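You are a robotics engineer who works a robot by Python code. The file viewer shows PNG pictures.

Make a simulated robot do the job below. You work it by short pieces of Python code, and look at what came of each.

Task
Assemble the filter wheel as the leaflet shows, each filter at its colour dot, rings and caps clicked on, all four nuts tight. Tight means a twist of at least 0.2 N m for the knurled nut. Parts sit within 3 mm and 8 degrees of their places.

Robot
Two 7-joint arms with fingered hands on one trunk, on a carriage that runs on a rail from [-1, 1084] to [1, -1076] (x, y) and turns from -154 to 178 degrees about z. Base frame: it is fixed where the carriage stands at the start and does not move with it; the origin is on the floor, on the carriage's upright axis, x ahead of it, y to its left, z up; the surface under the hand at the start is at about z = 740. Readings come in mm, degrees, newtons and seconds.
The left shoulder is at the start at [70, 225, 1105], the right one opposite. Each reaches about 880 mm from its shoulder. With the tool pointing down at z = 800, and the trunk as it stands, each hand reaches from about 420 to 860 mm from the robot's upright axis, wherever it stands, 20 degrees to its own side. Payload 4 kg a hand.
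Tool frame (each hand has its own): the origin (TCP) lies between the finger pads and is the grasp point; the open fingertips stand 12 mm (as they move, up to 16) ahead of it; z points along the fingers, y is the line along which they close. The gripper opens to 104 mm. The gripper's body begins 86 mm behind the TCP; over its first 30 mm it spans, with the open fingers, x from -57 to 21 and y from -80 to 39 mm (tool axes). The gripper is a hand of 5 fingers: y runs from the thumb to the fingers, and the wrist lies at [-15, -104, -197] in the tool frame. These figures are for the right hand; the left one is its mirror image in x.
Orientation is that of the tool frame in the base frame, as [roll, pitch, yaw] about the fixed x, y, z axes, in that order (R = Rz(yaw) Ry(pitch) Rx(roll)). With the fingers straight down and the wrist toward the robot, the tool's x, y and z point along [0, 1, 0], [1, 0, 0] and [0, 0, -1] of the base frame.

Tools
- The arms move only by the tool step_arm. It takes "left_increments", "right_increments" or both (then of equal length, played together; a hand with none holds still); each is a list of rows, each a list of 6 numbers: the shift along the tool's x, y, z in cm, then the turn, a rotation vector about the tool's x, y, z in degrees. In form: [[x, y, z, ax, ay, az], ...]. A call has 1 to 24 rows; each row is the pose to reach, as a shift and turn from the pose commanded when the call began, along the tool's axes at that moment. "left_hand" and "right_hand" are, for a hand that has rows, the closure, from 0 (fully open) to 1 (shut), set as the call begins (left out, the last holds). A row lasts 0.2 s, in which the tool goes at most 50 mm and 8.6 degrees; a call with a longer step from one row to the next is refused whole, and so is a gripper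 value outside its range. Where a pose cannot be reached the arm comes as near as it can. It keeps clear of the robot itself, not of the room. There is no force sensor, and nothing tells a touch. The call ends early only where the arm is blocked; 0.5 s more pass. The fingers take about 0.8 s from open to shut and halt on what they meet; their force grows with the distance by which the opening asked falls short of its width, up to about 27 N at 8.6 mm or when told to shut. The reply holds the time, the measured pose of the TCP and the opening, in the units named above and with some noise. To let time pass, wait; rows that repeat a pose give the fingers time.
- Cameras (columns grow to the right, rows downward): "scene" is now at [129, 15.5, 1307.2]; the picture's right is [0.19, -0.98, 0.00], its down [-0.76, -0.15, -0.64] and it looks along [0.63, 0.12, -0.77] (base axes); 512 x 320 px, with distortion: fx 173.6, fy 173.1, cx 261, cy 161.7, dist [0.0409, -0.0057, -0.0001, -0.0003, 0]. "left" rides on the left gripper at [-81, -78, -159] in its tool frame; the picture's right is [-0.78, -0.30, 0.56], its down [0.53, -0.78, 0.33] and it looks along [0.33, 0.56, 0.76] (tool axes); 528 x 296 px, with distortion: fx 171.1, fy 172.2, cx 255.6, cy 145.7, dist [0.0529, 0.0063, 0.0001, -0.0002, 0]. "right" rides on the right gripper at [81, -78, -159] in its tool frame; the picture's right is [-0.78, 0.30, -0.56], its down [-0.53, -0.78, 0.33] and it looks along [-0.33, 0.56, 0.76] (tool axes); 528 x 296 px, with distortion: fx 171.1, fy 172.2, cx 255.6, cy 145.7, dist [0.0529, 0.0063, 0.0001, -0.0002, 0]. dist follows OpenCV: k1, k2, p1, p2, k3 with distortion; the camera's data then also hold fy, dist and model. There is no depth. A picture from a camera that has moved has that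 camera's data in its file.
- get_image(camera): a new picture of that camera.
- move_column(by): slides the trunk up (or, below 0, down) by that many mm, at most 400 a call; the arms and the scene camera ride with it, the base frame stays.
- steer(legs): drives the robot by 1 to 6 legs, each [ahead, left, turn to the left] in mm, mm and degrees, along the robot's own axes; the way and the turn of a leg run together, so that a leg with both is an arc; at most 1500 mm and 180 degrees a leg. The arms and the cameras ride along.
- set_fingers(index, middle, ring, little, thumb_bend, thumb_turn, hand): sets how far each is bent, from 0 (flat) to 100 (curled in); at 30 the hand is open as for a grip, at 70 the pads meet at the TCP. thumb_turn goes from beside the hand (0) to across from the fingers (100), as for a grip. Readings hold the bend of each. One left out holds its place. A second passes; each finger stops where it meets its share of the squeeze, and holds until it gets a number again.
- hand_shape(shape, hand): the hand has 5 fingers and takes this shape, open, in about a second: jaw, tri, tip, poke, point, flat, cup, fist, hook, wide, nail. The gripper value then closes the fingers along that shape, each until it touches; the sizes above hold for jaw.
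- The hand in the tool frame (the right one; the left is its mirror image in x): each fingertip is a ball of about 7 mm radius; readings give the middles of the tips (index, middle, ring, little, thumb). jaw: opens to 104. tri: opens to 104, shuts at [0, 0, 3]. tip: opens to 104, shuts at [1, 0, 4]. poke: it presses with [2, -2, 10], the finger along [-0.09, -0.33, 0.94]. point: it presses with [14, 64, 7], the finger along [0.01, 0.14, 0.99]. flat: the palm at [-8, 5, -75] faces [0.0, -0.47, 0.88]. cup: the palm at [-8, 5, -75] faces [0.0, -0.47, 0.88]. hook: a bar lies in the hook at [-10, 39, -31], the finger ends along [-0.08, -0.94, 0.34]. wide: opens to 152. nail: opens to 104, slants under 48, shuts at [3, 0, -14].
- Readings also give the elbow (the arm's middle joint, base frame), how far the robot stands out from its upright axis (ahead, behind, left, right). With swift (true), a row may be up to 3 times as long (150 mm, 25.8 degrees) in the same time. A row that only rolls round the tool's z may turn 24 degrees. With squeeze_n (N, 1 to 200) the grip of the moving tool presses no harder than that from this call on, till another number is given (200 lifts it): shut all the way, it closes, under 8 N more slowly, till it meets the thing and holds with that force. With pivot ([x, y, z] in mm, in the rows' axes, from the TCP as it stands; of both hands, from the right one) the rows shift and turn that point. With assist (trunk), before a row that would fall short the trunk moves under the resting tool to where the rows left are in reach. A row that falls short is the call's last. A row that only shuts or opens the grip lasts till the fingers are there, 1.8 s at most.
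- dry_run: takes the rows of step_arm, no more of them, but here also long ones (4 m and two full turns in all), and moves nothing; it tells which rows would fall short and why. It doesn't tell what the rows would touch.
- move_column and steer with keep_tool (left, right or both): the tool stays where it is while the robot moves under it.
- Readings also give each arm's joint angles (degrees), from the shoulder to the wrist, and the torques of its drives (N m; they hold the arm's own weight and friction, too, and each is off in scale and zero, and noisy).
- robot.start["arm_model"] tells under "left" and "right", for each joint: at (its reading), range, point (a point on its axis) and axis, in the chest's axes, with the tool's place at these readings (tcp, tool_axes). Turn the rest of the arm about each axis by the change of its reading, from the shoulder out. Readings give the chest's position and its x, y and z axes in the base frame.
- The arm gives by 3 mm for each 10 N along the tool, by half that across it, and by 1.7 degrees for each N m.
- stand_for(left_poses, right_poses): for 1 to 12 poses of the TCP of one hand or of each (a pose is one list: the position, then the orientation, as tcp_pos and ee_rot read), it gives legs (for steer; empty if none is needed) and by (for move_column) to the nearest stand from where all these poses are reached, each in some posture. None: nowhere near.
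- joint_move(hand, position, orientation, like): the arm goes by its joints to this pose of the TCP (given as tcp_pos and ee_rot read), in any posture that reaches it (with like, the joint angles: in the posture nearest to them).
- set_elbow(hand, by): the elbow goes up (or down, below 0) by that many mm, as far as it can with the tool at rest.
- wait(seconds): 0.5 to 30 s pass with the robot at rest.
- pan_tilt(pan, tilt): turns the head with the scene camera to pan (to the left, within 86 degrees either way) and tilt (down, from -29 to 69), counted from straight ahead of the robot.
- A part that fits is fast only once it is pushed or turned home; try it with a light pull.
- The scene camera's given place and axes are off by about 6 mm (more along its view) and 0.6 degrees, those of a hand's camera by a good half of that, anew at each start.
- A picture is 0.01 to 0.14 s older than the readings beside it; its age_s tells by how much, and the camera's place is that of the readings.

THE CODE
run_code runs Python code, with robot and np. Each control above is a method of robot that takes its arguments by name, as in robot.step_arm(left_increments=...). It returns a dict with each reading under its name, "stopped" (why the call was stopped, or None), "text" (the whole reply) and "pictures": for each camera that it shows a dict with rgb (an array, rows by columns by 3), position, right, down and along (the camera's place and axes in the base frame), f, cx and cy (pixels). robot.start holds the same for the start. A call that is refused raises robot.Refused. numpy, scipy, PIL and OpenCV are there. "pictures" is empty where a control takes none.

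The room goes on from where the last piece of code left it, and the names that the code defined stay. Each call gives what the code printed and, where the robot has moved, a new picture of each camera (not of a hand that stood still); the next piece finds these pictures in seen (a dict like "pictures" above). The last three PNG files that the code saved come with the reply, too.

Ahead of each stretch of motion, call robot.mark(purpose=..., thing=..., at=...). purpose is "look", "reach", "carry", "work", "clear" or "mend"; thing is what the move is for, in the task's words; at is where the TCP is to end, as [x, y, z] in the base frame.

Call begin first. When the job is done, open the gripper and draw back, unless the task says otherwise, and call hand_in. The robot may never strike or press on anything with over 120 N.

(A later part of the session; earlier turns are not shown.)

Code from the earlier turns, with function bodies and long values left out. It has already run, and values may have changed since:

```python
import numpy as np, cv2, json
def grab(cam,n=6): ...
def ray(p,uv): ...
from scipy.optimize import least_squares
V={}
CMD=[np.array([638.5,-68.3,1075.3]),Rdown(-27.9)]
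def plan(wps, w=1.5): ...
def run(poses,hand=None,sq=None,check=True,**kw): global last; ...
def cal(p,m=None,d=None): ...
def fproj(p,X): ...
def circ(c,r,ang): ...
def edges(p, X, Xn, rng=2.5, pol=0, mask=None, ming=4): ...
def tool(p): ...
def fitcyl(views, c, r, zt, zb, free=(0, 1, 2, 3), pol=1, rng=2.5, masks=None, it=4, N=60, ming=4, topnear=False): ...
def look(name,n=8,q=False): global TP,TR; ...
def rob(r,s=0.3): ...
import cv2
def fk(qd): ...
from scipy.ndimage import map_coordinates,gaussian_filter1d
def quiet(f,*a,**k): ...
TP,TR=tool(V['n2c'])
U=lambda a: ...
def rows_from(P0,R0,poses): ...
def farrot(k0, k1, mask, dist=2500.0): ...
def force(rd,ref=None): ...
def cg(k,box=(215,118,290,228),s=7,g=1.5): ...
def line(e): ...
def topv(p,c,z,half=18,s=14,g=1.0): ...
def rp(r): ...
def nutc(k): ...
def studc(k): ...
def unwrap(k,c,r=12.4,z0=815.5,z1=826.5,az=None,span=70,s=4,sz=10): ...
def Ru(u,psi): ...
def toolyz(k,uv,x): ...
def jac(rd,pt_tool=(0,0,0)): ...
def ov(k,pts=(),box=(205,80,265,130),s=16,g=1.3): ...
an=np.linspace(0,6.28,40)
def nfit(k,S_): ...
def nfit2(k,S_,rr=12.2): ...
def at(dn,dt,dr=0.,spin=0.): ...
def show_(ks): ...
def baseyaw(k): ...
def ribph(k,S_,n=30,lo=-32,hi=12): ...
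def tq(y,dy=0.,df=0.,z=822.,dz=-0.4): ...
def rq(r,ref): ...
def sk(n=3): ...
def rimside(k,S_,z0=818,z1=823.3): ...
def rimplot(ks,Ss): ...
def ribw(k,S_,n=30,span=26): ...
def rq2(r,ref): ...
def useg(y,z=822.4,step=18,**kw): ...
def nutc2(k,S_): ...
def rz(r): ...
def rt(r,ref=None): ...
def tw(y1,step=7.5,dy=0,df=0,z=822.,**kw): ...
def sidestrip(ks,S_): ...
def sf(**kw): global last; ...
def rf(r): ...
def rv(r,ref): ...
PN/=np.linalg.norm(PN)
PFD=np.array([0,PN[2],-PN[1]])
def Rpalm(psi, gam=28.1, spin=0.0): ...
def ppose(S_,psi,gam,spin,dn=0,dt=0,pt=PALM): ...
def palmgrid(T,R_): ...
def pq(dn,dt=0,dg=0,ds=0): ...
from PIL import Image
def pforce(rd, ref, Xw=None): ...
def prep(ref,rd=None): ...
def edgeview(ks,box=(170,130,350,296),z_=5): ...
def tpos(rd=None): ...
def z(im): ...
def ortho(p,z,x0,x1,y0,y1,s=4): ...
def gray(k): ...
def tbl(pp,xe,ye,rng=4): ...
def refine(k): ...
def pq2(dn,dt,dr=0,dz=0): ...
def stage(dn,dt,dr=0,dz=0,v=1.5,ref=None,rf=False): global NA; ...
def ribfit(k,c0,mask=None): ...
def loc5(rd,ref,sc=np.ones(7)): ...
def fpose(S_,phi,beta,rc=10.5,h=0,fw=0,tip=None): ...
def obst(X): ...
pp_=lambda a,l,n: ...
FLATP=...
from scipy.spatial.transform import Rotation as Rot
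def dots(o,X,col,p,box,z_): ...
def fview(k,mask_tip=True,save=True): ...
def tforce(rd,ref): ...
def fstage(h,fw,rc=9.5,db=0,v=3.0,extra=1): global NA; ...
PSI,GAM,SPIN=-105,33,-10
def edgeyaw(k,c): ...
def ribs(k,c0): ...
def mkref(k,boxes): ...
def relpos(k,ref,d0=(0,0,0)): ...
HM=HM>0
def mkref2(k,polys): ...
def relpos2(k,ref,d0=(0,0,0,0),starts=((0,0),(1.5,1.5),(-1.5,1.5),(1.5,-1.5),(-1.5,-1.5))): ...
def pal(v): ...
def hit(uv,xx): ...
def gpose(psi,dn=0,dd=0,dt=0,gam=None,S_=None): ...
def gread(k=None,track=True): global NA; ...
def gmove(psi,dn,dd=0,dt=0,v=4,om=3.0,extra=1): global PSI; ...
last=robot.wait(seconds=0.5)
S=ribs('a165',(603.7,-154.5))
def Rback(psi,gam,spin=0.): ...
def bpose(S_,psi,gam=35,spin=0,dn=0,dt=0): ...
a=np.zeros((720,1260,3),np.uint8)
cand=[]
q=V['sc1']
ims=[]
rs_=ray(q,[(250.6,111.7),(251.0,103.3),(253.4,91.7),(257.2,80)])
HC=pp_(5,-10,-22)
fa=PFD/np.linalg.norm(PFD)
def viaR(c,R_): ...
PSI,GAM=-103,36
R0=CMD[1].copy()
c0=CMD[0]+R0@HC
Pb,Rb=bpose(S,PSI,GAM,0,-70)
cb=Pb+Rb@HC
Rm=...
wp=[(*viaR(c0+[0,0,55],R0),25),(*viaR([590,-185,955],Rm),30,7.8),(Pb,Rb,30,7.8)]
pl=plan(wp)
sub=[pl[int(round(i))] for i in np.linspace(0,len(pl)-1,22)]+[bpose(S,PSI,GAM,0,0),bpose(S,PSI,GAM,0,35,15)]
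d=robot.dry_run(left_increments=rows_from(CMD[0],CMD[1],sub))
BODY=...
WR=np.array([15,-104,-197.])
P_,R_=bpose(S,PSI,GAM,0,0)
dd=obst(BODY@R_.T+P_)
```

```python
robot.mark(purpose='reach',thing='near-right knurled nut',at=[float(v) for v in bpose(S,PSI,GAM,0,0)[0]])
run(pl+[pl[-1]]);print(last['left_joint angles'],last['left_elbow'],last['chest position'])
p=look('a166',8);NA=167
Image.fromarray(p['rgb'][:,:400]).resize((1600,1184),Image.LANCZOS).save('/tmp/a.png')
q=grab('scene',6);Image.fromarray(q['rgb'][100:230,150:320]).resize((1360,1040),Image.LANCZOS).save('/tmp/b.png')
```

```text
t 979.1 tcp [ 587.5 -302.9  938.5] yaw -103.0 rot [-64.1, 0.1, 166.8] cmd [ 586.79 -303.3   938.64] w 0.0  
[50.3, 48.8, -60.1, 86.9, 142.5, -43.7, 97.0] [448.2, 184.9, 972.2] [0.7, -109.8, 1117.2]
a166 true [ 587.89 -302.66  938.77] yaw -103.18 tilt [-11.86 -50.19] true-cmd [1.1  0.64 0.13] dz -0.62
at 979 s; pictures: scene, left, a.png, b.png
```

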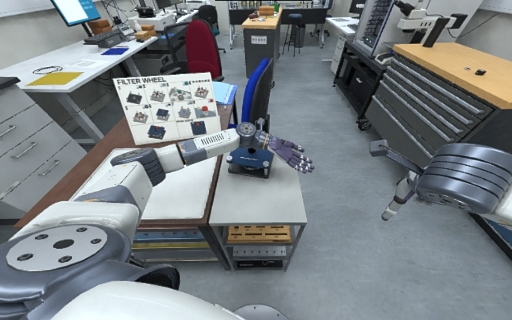

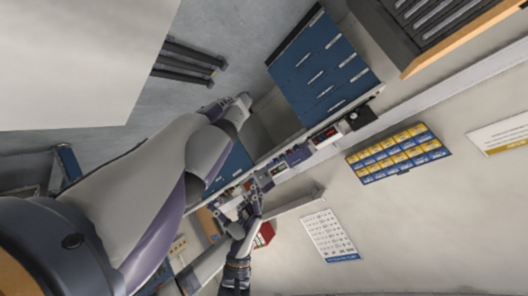

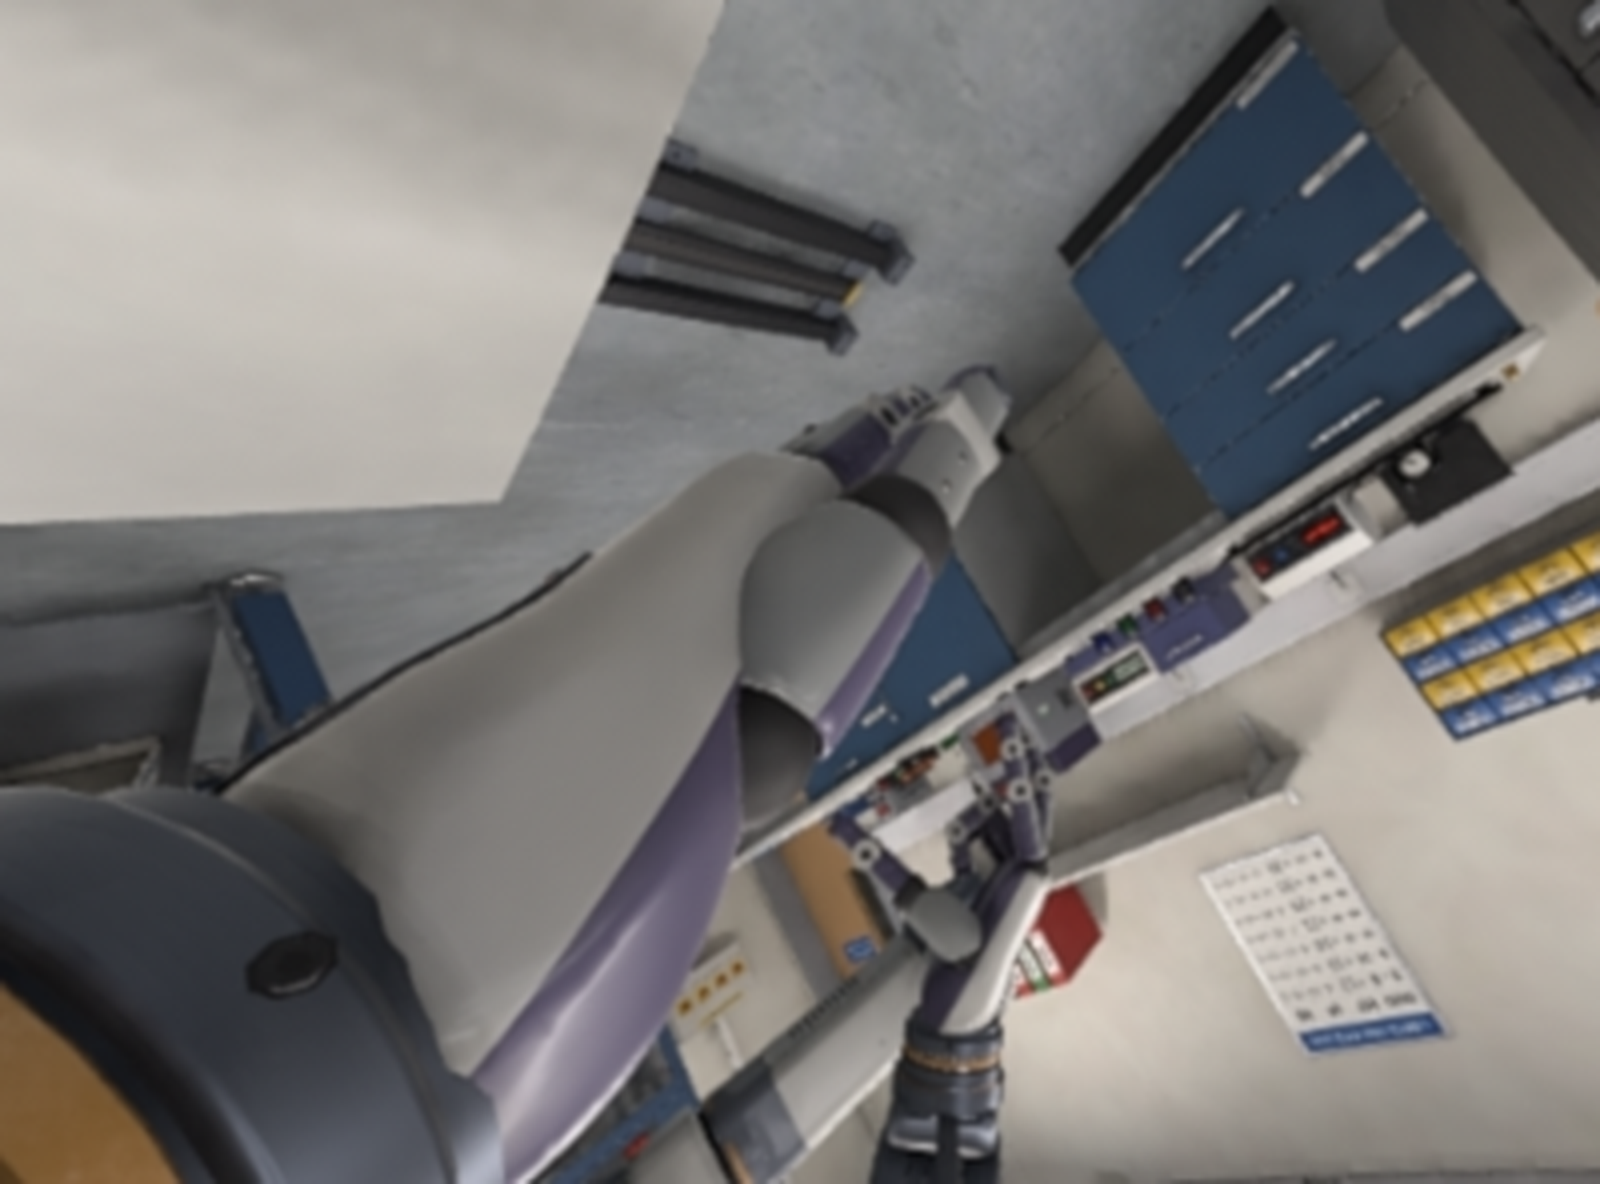

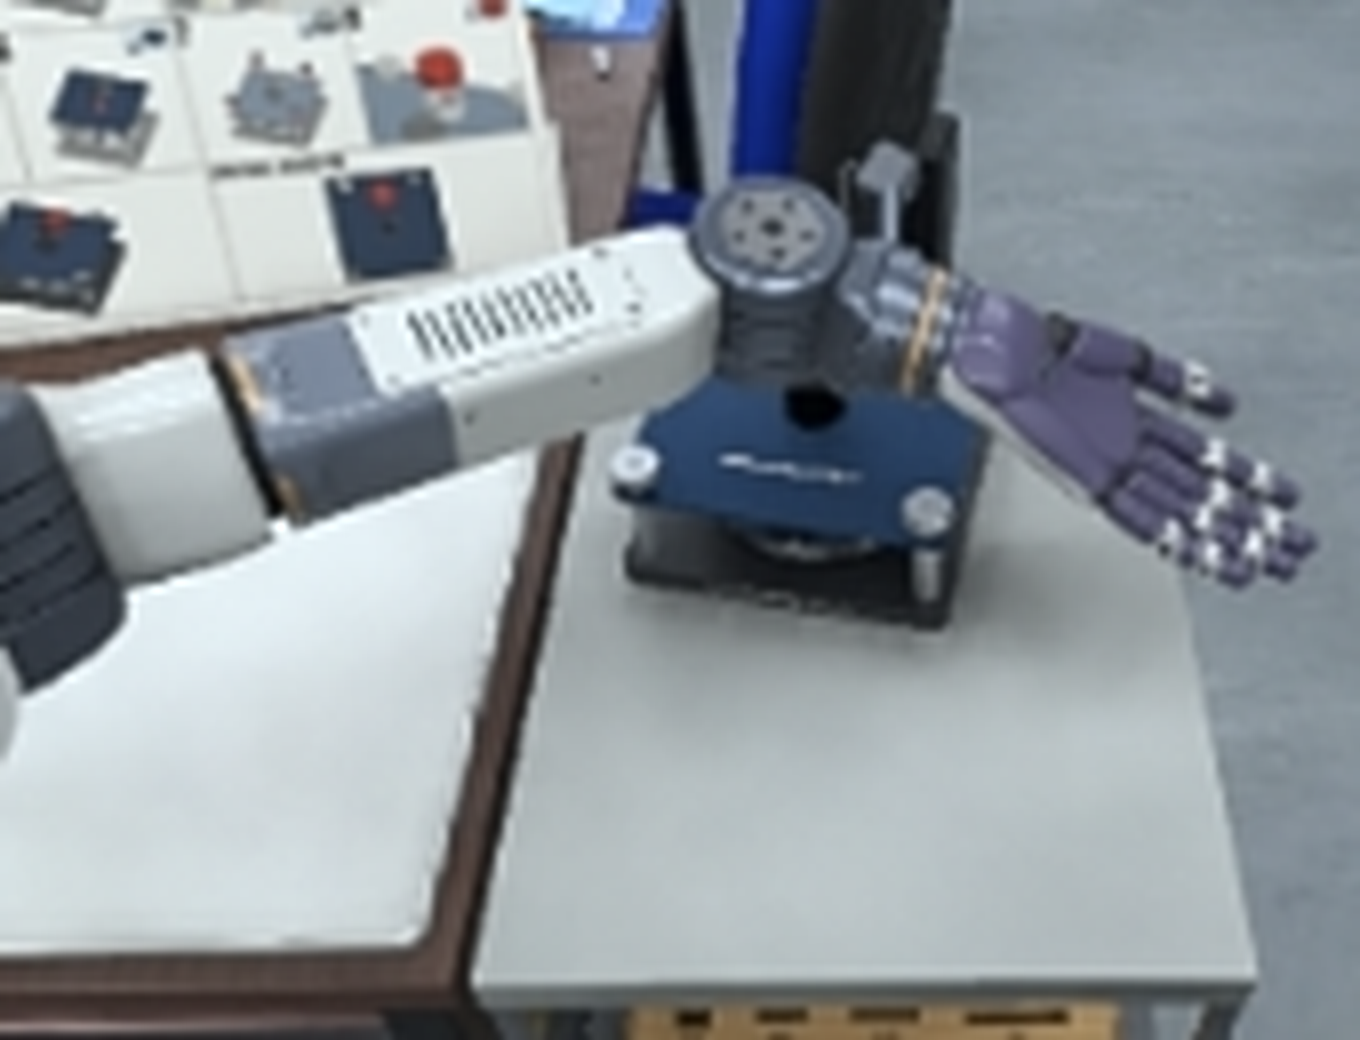

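```python
def armw(rd):
    ax,pt,tcp,Rt_=fk(rd['left_joint angles']);Rw=Rot.from_euler('xyz',rd['left_ee_rot'],degrees=True).as_matrix();M=Rw@Rt_.T
    return ax@M.T,(pt-tcp)@M.T+np.array(rd['left_tcp_pos'])
axw,ptw=armw(last);a6=axw[5]*np.sign(axw[5][2]);print(ptw[5].round(0),a6.round(2))
for h in (30,40,50,60):print(h,fproj(q,ptw[5]+h*a6).round(1))
d_=np.linalg.norm(ptw[5]+45*a6-q['position']);print('radius',9.8*d_/173.6)
def bq(dn,dt=0,dz=0,dr=0):
    P_,R_=bpose(S,PSI,GAM,SPIN,dn,dt);return P_+[0,0,dz]+dr*U(PSI),R_
SPIN=0
run(plan([(*bq(-20),14)],w=1)+[bq(-20)]*2);REF={k:v for k,v in last.items() if k!='pictures'}
p=look('a167',8);NA=168;axw,ptw=armw(last);print(ptw[5].round(0),axw[5].round(2),last['left_elbow'])
im=p['rgb'][40:230,0:230];o=cv2.resize((255*(im/255.)**0.7).astype(np.uint8),None,fx=6,fy=6,interpolation=cv2.INTER_CUBIC);dots(o,circ(np.r_[S,824.3],12.2,an),(255,0,255),p,(0,40),6);Image.fromarray(o).save('/tmp/a.png')
q=grab('scene',6);Image.fromarray(q['rgb'][110:210,190:320]).resize((1300,1000),Image.LANCZOS).save('/tmp/b.png')
```

```text
[624. -82. 946.] [-0.16 -0.16  0.97]
30 [[247.8 129.8]]
40 [[248.  127.7]]
50 [[248.3 125.5]]
60 [[248.6 123.3]]
radius 33.49684315721295
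t 980.6 tcp [ 593.6 -273.9  897.8] yaw -103.1 rot [-64.2, 0.1, 166.7] cmd [ 593.4  -274.66  898.18] w 0.0  
a167 true [ 593.28 -273.91  898.04] yaw -102.99 tilt [-12.04 -50.19] true-cmd [-0.12  0.75 -0.14] dz -0.57
[630. -53. 906.] [-0.06 -0.18  0.98] [429.9, 191.5, 953.5]
at 981 s; pictures: scene, left, a.png, b.png
```

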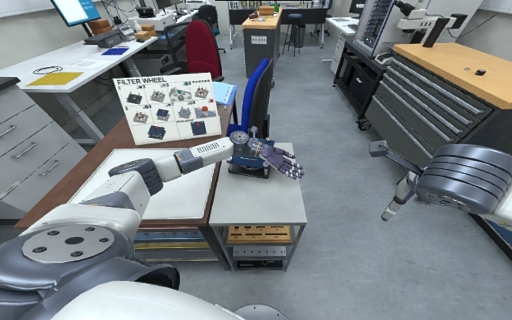

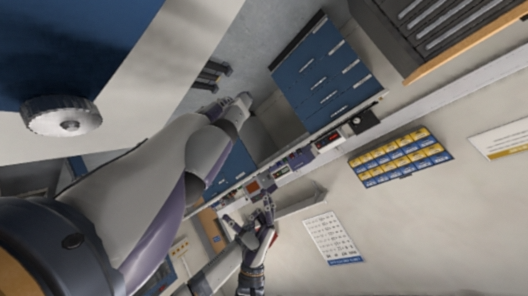

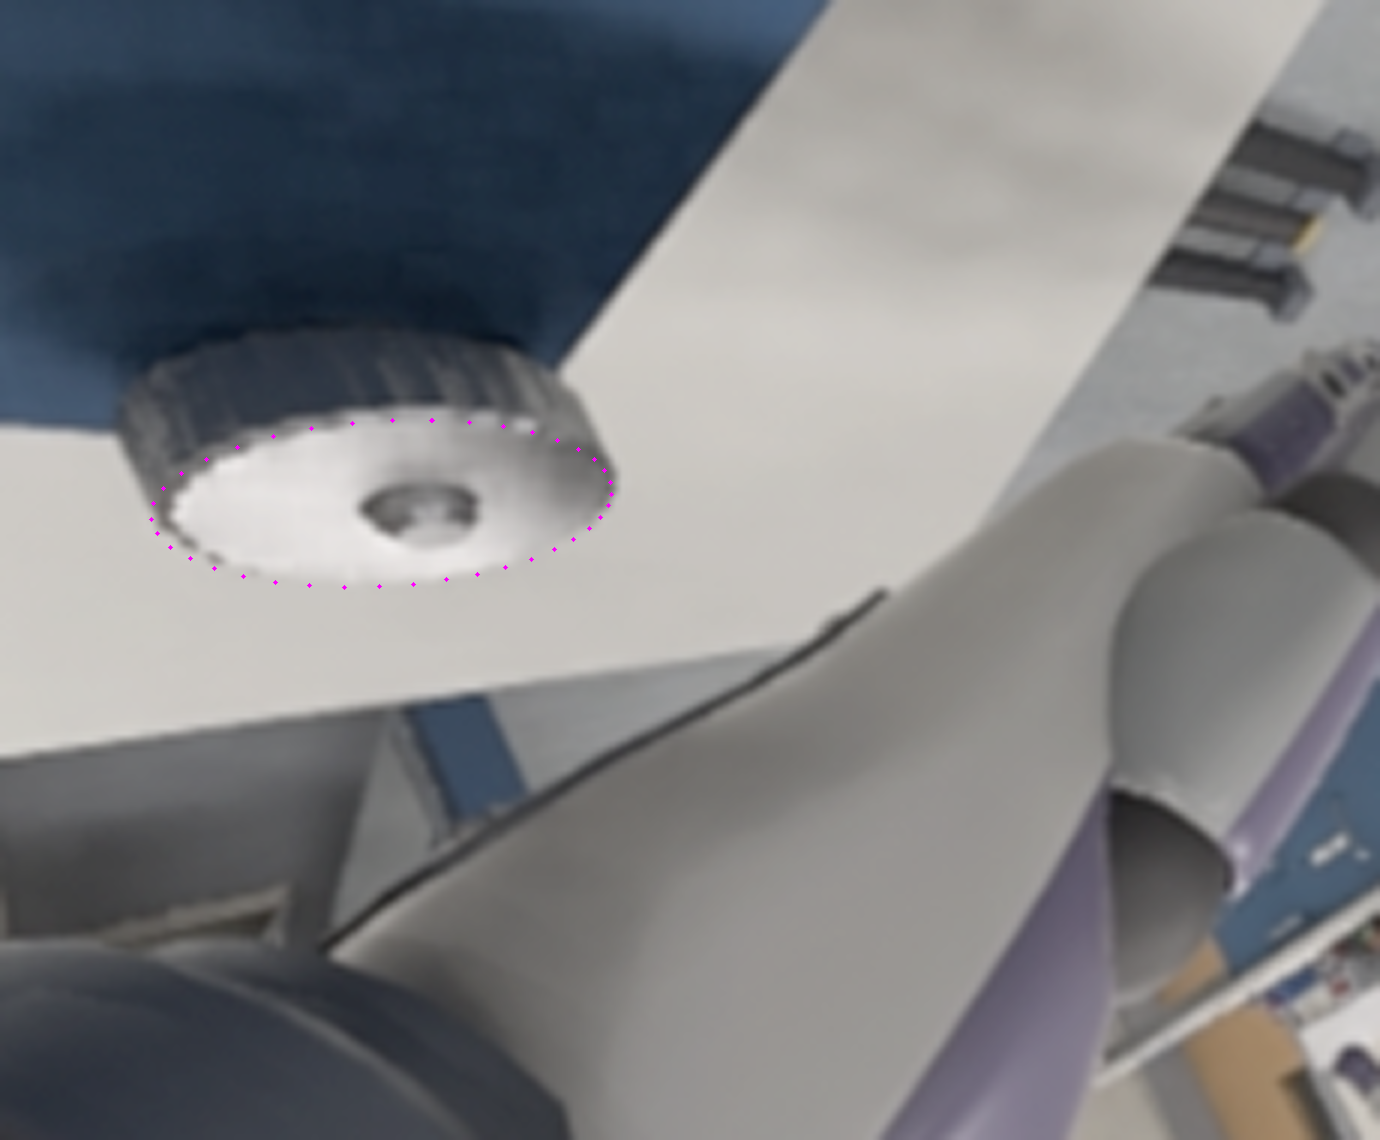

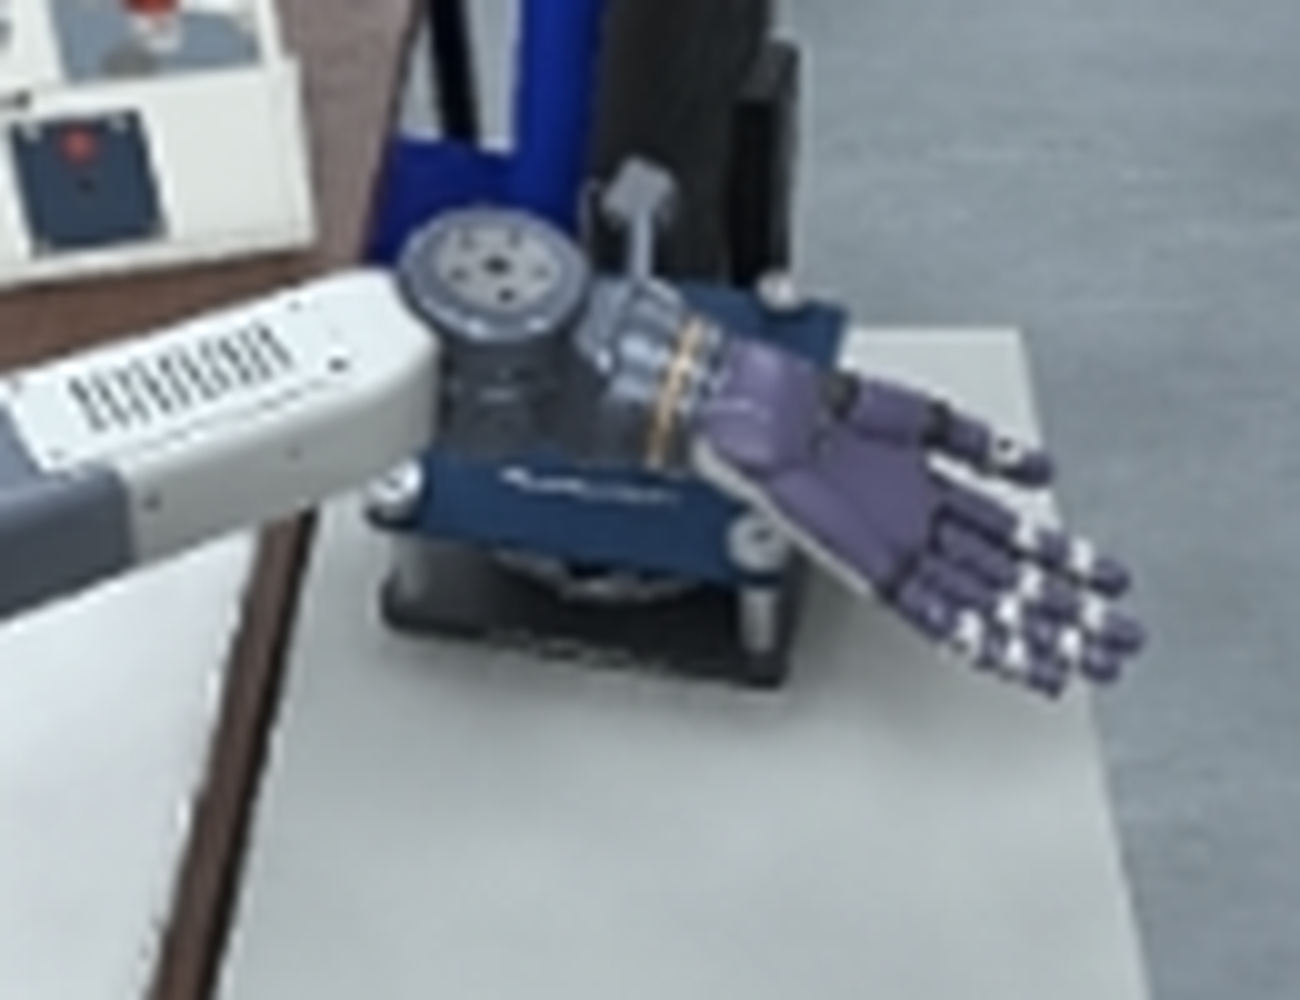

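```python
HB=np.zeros((296,528),np.uint8);cv2.fillPoly(HB,[np.array([[0,194],[53,194],[100,163],[136,141],[147,135],[160,128],[183,110],[260,85],[260,296],[0,296]])],1);HB=HB>0
BH=[]
def nutb(k,c0):
    p=dict(cal(V[k]));x=np.r_[c0[:2],12.2,824.3,816.8];dz=0
    for rg in (4,2.5,1.5,1.25):
        x,info,e=fitcyl([p],x[:2],12.2,824.3,816.8,free=(0,1,3,4),pol=0,masks=[HB],N=120,ming=4,rng=rg)
        d=(x[3]-824.3+x[4]-816.8)/2;p['position']=p['position']-[0,0,d];dz+=d
    d=p['position'][:2]-x[:2];a0=np.degrees(np.arctan2(d[1],d[0]));A=a0+np.arange(-55,55,0.25);Z=np.arange(822.5,818,-0.25);AA,ZZ=np.meshgrid(np.radians(A),Z)
    X=np.c_[x[0]+12.1*np.cos(AA).ravel(),x[1]+12.1*np.sin(AA).ravel(),ZZ.ravel()];u=fproj(p,X)
    im=np.log(map_coordinates(V[k]['rgb'].astype(float).mean(2),[u[:,1],u[:,0]],order=3).reshape(AA.shape).clip(1)+10);pr=im.mean(0);h=pr-gaussian_filter1d(pr,24)
    zc=(h*np.hanning(len(A))*np.exp(1j*30*np.radians(A))).sum()*4/len(A)
    return np.r_[x[:2],824.3+dz],info,(np.degrees(np.angle(zc))/30)%12,abs(zc)*100,h,p,a0
def bread(n=5):
    global NA,NUTC
    Fw,res,loc,Rw=pforce(last,REF);k='a%d'%NA;NA+=1;look(k,n,True);nn=-Rw@PN
    c,info,ph,amp,h,p,a0=nutb(k,NUTC);NUTC=c;lc=pal(TR.T@(c+12*U(PSI)-TP));N_=Fw@nn
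    print('%s N %.1f Ft %.1f Frad %.1f Fz %.1f mu %.2f | rim %s nut %s %s | rib %.1f (%.1f) | slope %.1f az %.1f'%(k,N_,Fw@U(PSI-90),Fw@U(PSI),Fw[2],np.sqrt(max(Fw@Fw-N_**2,0))/max(N_,3),lc,c.round(1),info,ph,amp,np.degrees(np.arccos(-nn[2])),np.degrees(np.arctan2(-nn[1],-nn[0]))))
    BH.append((k,Fw,lc,ph,h));im=V[k]['rgb'][80:200,30:200];o=cv2.resize((255*(im/255.)**0.7).astype(np.uint8),None,fx=6,fy=6,interpolation=cv2.INTER_CUBIC);dots(o,circ(np.r_[c[:2],824.3],12.2,an),(255,0,255),p,(30,80),6);Image.fromarray(o).save('/tmp/a.png')
    return N_,Fw@U(PSI-90),lc,ph
def bmove(dn,dt=0,dz=0,dr=0,v=4,extra=1):
    q_=bq(dn,dt,dz,dr);quiet(run,plan([(*q_,v)],w=1)+[q_]*extra)
c,info,ph,amp,h,_,a0=nutb('a167',np.r_[S,824.3]);print(c,info,ph,amp,a0);NUTC=c
robot.mark(purpose='work',thing='near-right knurled nut',at=[float(v) for v in bq(0)[0]])
bmove(-3,v=7);bread()
```

```text
[ 599.98 -156.23  821.31] (104, 0.22) 5.866969963908908 5.713549425316429 14.246117531003598
a168 N -0.1 Ft 0.4 Frad -0.8 Fz 0.7 mu 0.39 | rim [-13.1 -36.3 -33.2] nut [ 629.9 -143.6  840.9] (20, 0.43) | rib 11.0 (1.9) | slope 36.1 az -103.3
at 982 s; pictures: scene, left, a.png
```

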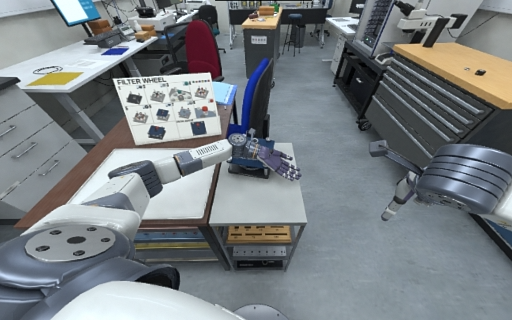

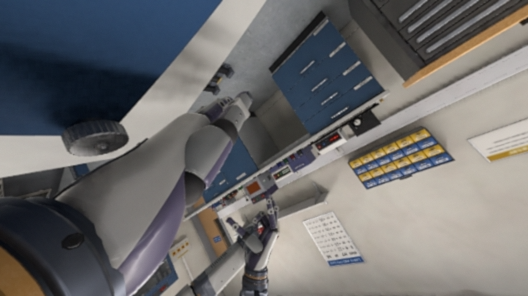

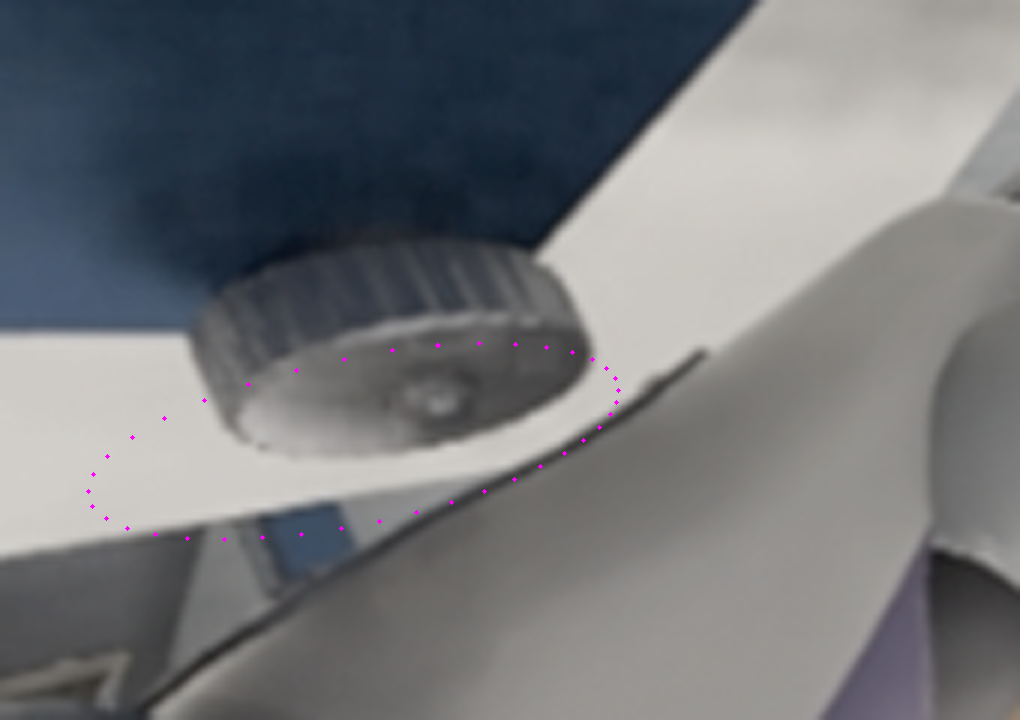

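```python
def cylparts(p,c,r=12.1,zt=824.2,zb=816.6):
    d=p['position'][:2]-c[:2];D=np.linalg.norm(d);a0=np.arctan2(d[1],d[0]);at=np.arccos(r/D);out=[]
    def arc(a1,a2,z,n,rr=r):
        t=np.linspace(a1,a2,n);return np.c_[rr*np.cos(t),rr*np.sin(t),np.full(n,z)]
    L=arc(a0+at+0.15,a0+2*np.pi-at-0.15,zt-0.3,40,r-0.2);out.append((L,L*[1.1,1.1,1]))
    L=arc(a0-at+0.15,a0+at-0.15,zb,30);out.append((L,L*[1.1,1.1,1]))
    for s in(1,-1):
        L=np.array([[r*np.cos(a0+s*at),r*np.sin(a0+s*at),z] for z in np.linspace(zb+1,zt-1.5,12)]);out.append((L,L*[1.1,1.1,1]))
    return out
def nutb(k,c0,rgs=(4,2.5,1.5,1.25)):
    p=dict(cal(V[k]));x=np.array([c0[0],c0[1],c0[2]-824.3])
    for rg in rgs:
        dat=[]
        for L,O in cylparts(p,x):
            e,n,ok=edges(p,L+x,O+x,rg,0,HB,4);dat.append((L[ok],e[ok],n[ok]))
        L,e,n=[np.concatenate([d_[i] for d_ in dat]) for i in range(3)]
        rs=lambda y:((fproj(p,L+y)-e)*n).sum(1)
        x=least_squares(lambda y:np.r_[rob(rs(y),0.3),y[2]/2.0],x).x
    info=(len(e),round(float(np.median(abs(rs(x)))),2));p['position']=p['position']-[0,0,x[2]]
    d=p['position'][:2]-x[:2];a0=np.degrees(np.arctan2(d[1],d[0]));A=a0+np.arange(-55,55,0.25);Z=np.arange(822.5,818,-0.25);AA,ZZ=np.meshgrid(np.radians(A),Z)
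    X=np.c_[x[0]+12.1*np.cos(AA).ravel(),x[1]+12.1*np.sin(AA).ravel(),ZZ.ravel()];u=fproj(p,X)
    im=np.log(map_coordinates(V[k]['rgb'].astype(float).mean(2),[u[:,1],u[:,0]],order=3).reshape(AA.shape).clip(1)+10);pr=im.mean(0);h=pr-gaussian_filter1d(pr,24)
    zc=(h*np.hanning(len(A))*np.exp(1j*30*np.radians(A))).sum()*4/len(A)
    return np.r_[x[:2],824.3+x[2]],info,(np.degrees(np.angle(zc))/30)%12,abs(zc)*100,h,p,a0
ims=[]
for k in('a167','a168'):
    c,info,ph,amp,h,p,a0=nutb(k,np.r_[S,824.3]);T_,R_=tool(V[k]);print(c.round(1),info,'%.1f %.1f a0 %.1f'%(ph,amp,a0),pal(R_.T@(c+12*U(PSI)-T_)))
    im=V[k]['rgb'][80:180,10:150];o=cv2.resize((255*(im/255.)**0.7).astype(np.uint8),None,fx=6,fy=6,interpolation=cv2.INTER_CUBIC)
    for L,O in cylparts(p,c):dots(o,L+np.r_[c[:2],0],(255,0,255),p,(10,80),6)
    ims.append(o)
NUTC=c;Image.fromarray(np.concatenate(ims,1)).save('/tmp/a.png')
```

```text
[ 605.8 -154.6  826. ] (89, 0.15) 5.8 5.8 a0 14.1 [  7.7 -13.  -52.8]
[ 605.8 -154.3  824.1] (93, 0.17) 6.8 8.1 a0 18.0 [  7.9 -13.5 -37.4]
at 982 s; pictures: a.png
```

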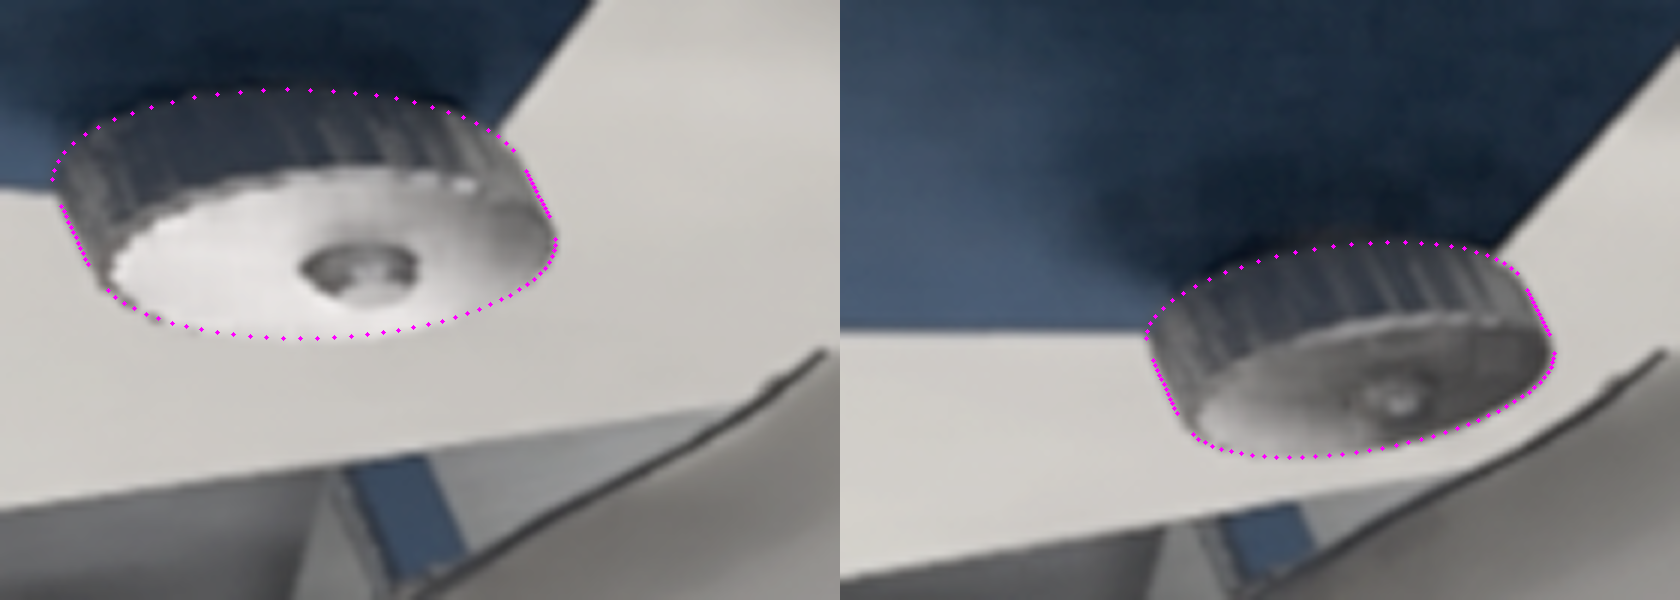

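```python
bmove(4,-4);bread();bmove(14,-4);bread();print(last['left_fingertips'])
```

```text
a169 N -0.0 Ft 1.3 Frad -0.9 Fz 0.7 mu 0.56 | rim [ 12.  -13.1 -30.3] nut [ 605.  -153.9  825.3] (51, 0.15) | rib 6.4 (7.2) | slope 36.0 az -103.2
a170 N 9.5 Ft 1.9 Frad -6.4 Fz -7.0 mu 0.23 | rim [ 13.5 -12.  -26.9] nut [ 604.3 -154.2  824.4] (40, 0.1) | rib 6.8 (2.9) | slope 36.2 az -103.5
[[-11.6, 95.9, -25.1], [11.2, 106.1, -20.4], [32.2, 98.1, -24.0], [55.5, 75.0, -36.7], [-39.7, 56.2, -47.2]]
at 984 s; pictures: scene, left, a.png
```

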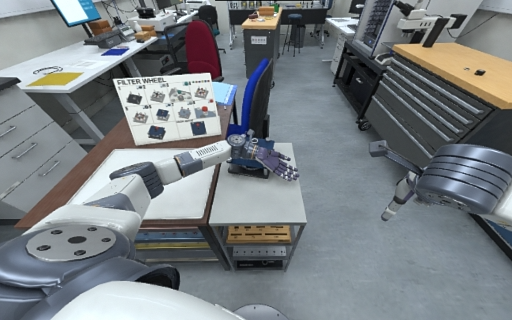

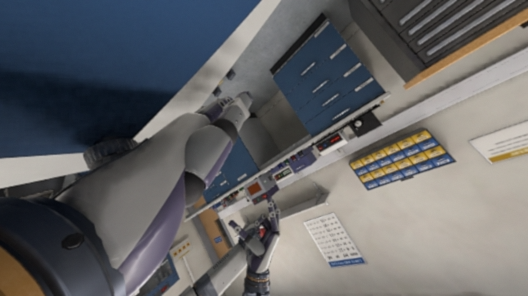

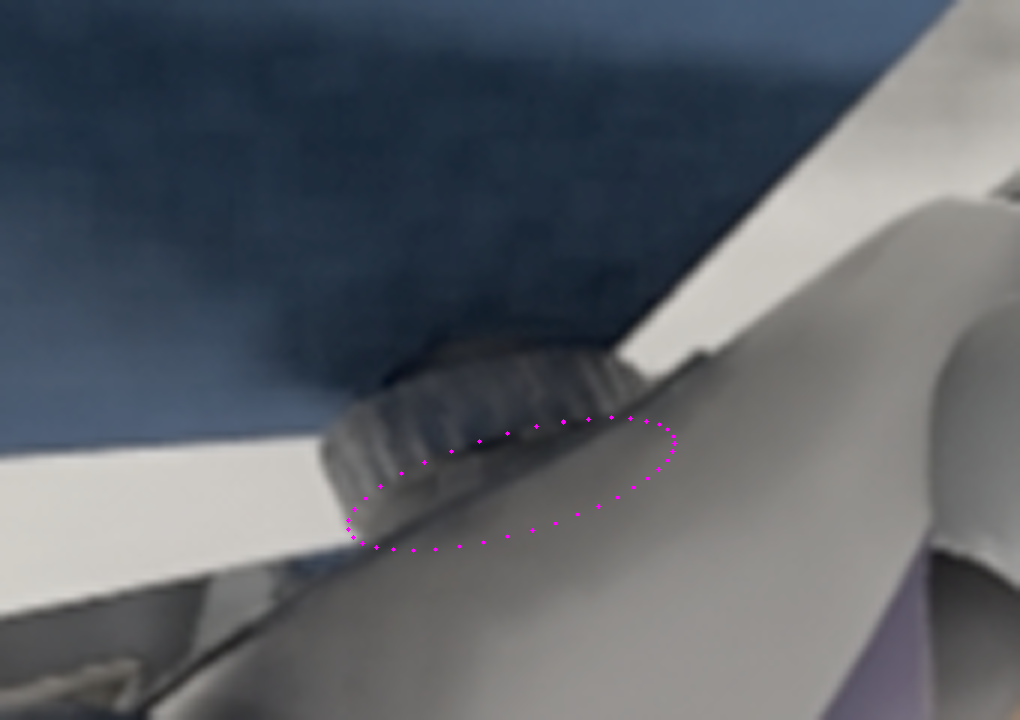

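```python
bmove(26,-4,-0.5,0.7);bread(8);bmove(38,-4,-1.5,2);bread(8)
```

```text
a171 N 26.4 Ft 4.2 Frad -15.0 Fz -21.8 mu 0.17 | rim [ 12.5 -12.7 -26.4] nut [ 604.9 -155.3  824.3] (39, 0.13) | rib 6.5 (5.2) | slope 37.2 az -103.5
a172 N 43.5 Ft 6.5 Frad -26.0 Fz -34.9 mu 0.15 | rim [ 11.8 -13.2 -26.2] nut [ 606.  -155.1  824.6] (41, 0.14) | rib 7.0 (6.0) | slope 38.0 az -102.9
at 987 s; pictures: scene, left, a.png
```

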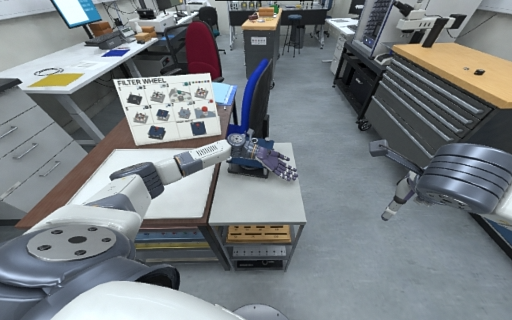

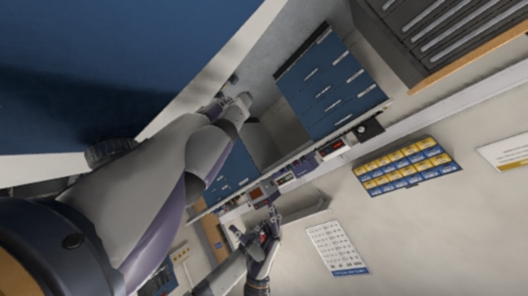

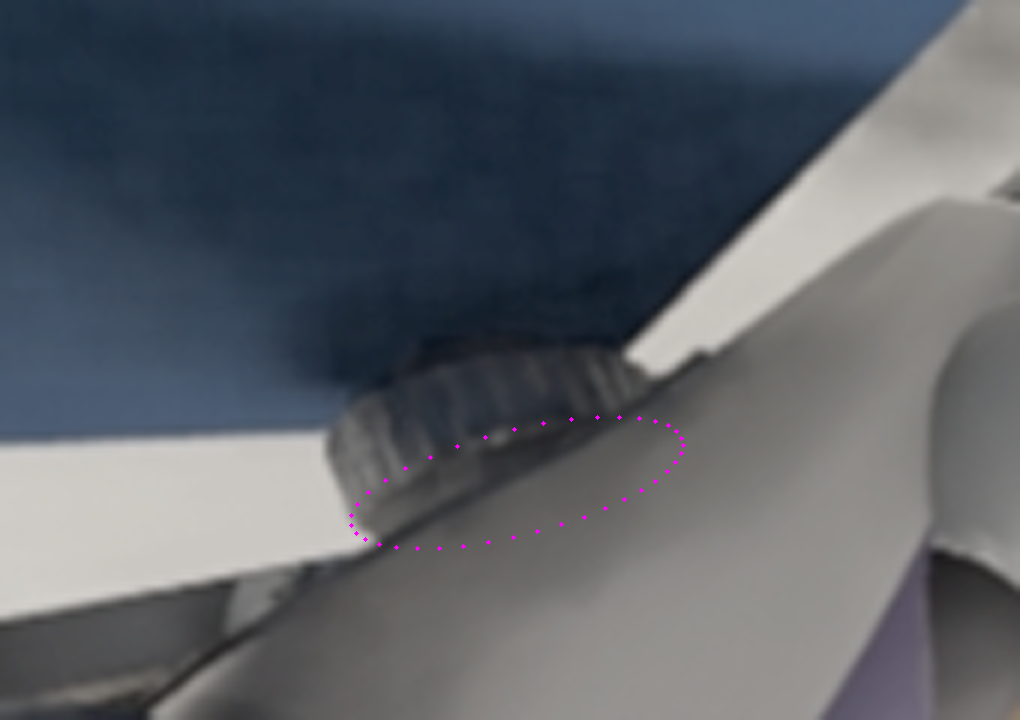

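```python
for dt in (-1.5,1,3.5):
    bmove(40,dt,-3,3.5,v=2);N_,ft,lc,ph=bread(8)
    if ft>22:break
```

```text
a173 N 48.0 Ft 8.7 Frad -25.7 Fz -41.1 mu 0.22 | rim [ 13.3 -12.  -26.4] nut [ 604.2 -155.   825.1] (40, 0.11) | rib 5.7 (5.3) | slope 38.6 az -103.8
a174 N 48.8 Ft 13.5 Frad -26.5 Fz -41.6 mu 0.31 | rim [ 12.8 -12.3 -26.4] nut [ 604.5 -155.2  824.5] (43, 0.13) | rib 5.6 (5.8) | slope 38.7 az -104.7
a175 N 47.2 Ft 15.1 Frad -27.0 Fz -39.4 mu 0.36 | rim [ 12.3 -12.6 -26.4] nut [ 604.9 -154.9  824.1] (44, 0.11) | rib 5.5 (6.0) | slope 38.8 az -105.4
at 990 s; pictures: scene, left, a.png
```

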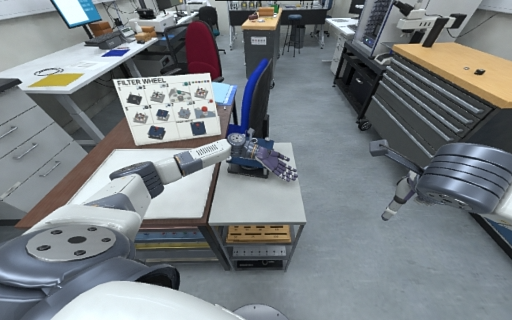

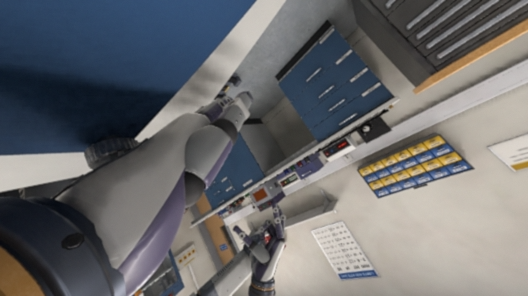

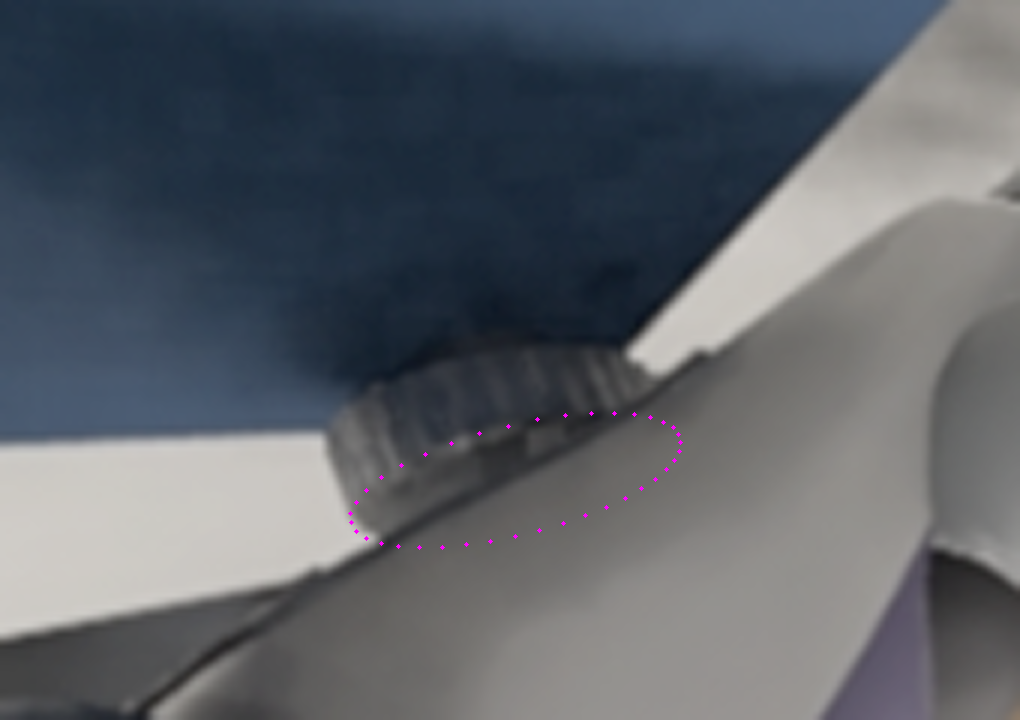

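```python
for dt,dz,dr in ((6,-4,4.5),(8.5,-5,5.5),(11,-6,6.5)):
    bmove(40,dt,dz,dr,v=2);N_,ft,lc,ph=bread(8)
    if ft>25 or lc[0]<8:break
```

```text
a176 N 48.2 Ft 19.0 Frad -27.6 Fz -40.6 mu 0.44 | rim [ 12.  -12.5 -26.4] nut [ 605.8 -154.7  824.9] (42, 0.13) | rib 5.4 (6.4) | slope 39.0 az -106.3
a177 N 49.0 Ft 23.2 Frad -28.4 Fz -41.6 mu 0.53 | rim [ 12.1 -12.4 -26.4] nut [ 604.8 -153.1  824.8] (42, 0.12) | rib 5.2 (5.9) | slope 39.4 az -107.2
a178 N 50.0 Ft 25.7 Frad -27.1 Fz -44.4 mu 0.59 | rim [ 11.8 -12.4 -26.5] nut [ 604.7 -154.7  824.8] (42, 0.09) | rib 5.0 (5.4) | slope 39.8 az -107.8
at 992 s; pictures: scene, left, a.png
```

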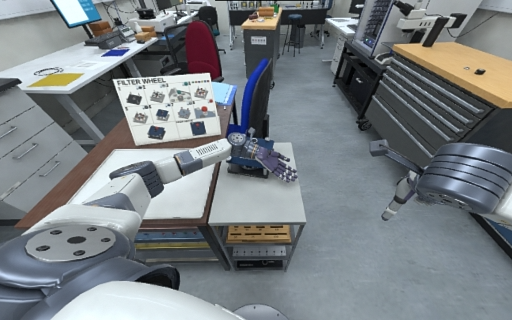

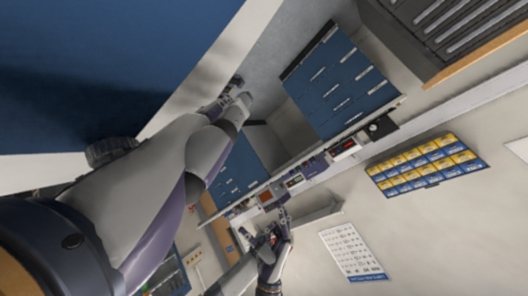

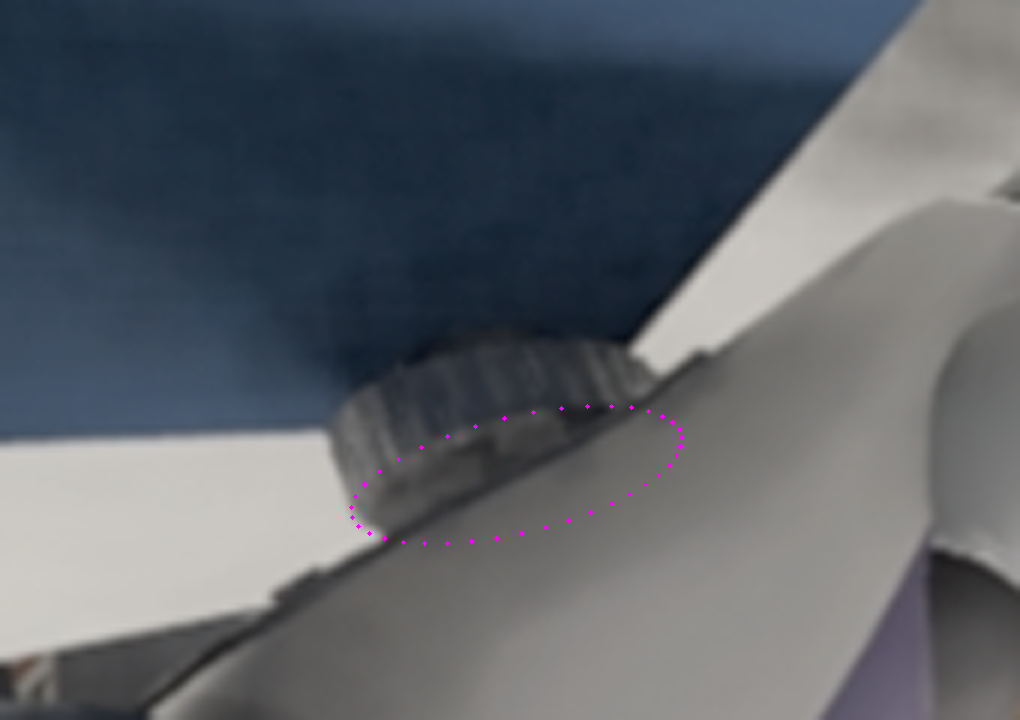

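```python
for dn,dt,dz,dr in ((24,9,-3,3.2),(18,8,-2,2)):
    bmove(dn,dt,dz,dr,v=4);N_,ft,lc,ph=bread(8)
    if lc[0]<6:break
```

```text
a179 N 18.6 Ft 7.9 Frad -4.7 Fz -20.3 mu 0.66 | rim [  4.3  -7.7 -20.7] nut [ 604.1 -156.5  824.2] (8, 0.16) | rib 7.6 (5.5) | slope 38.7 az -104.8
at 994 s; pictures: scene, right, left, a.png
```

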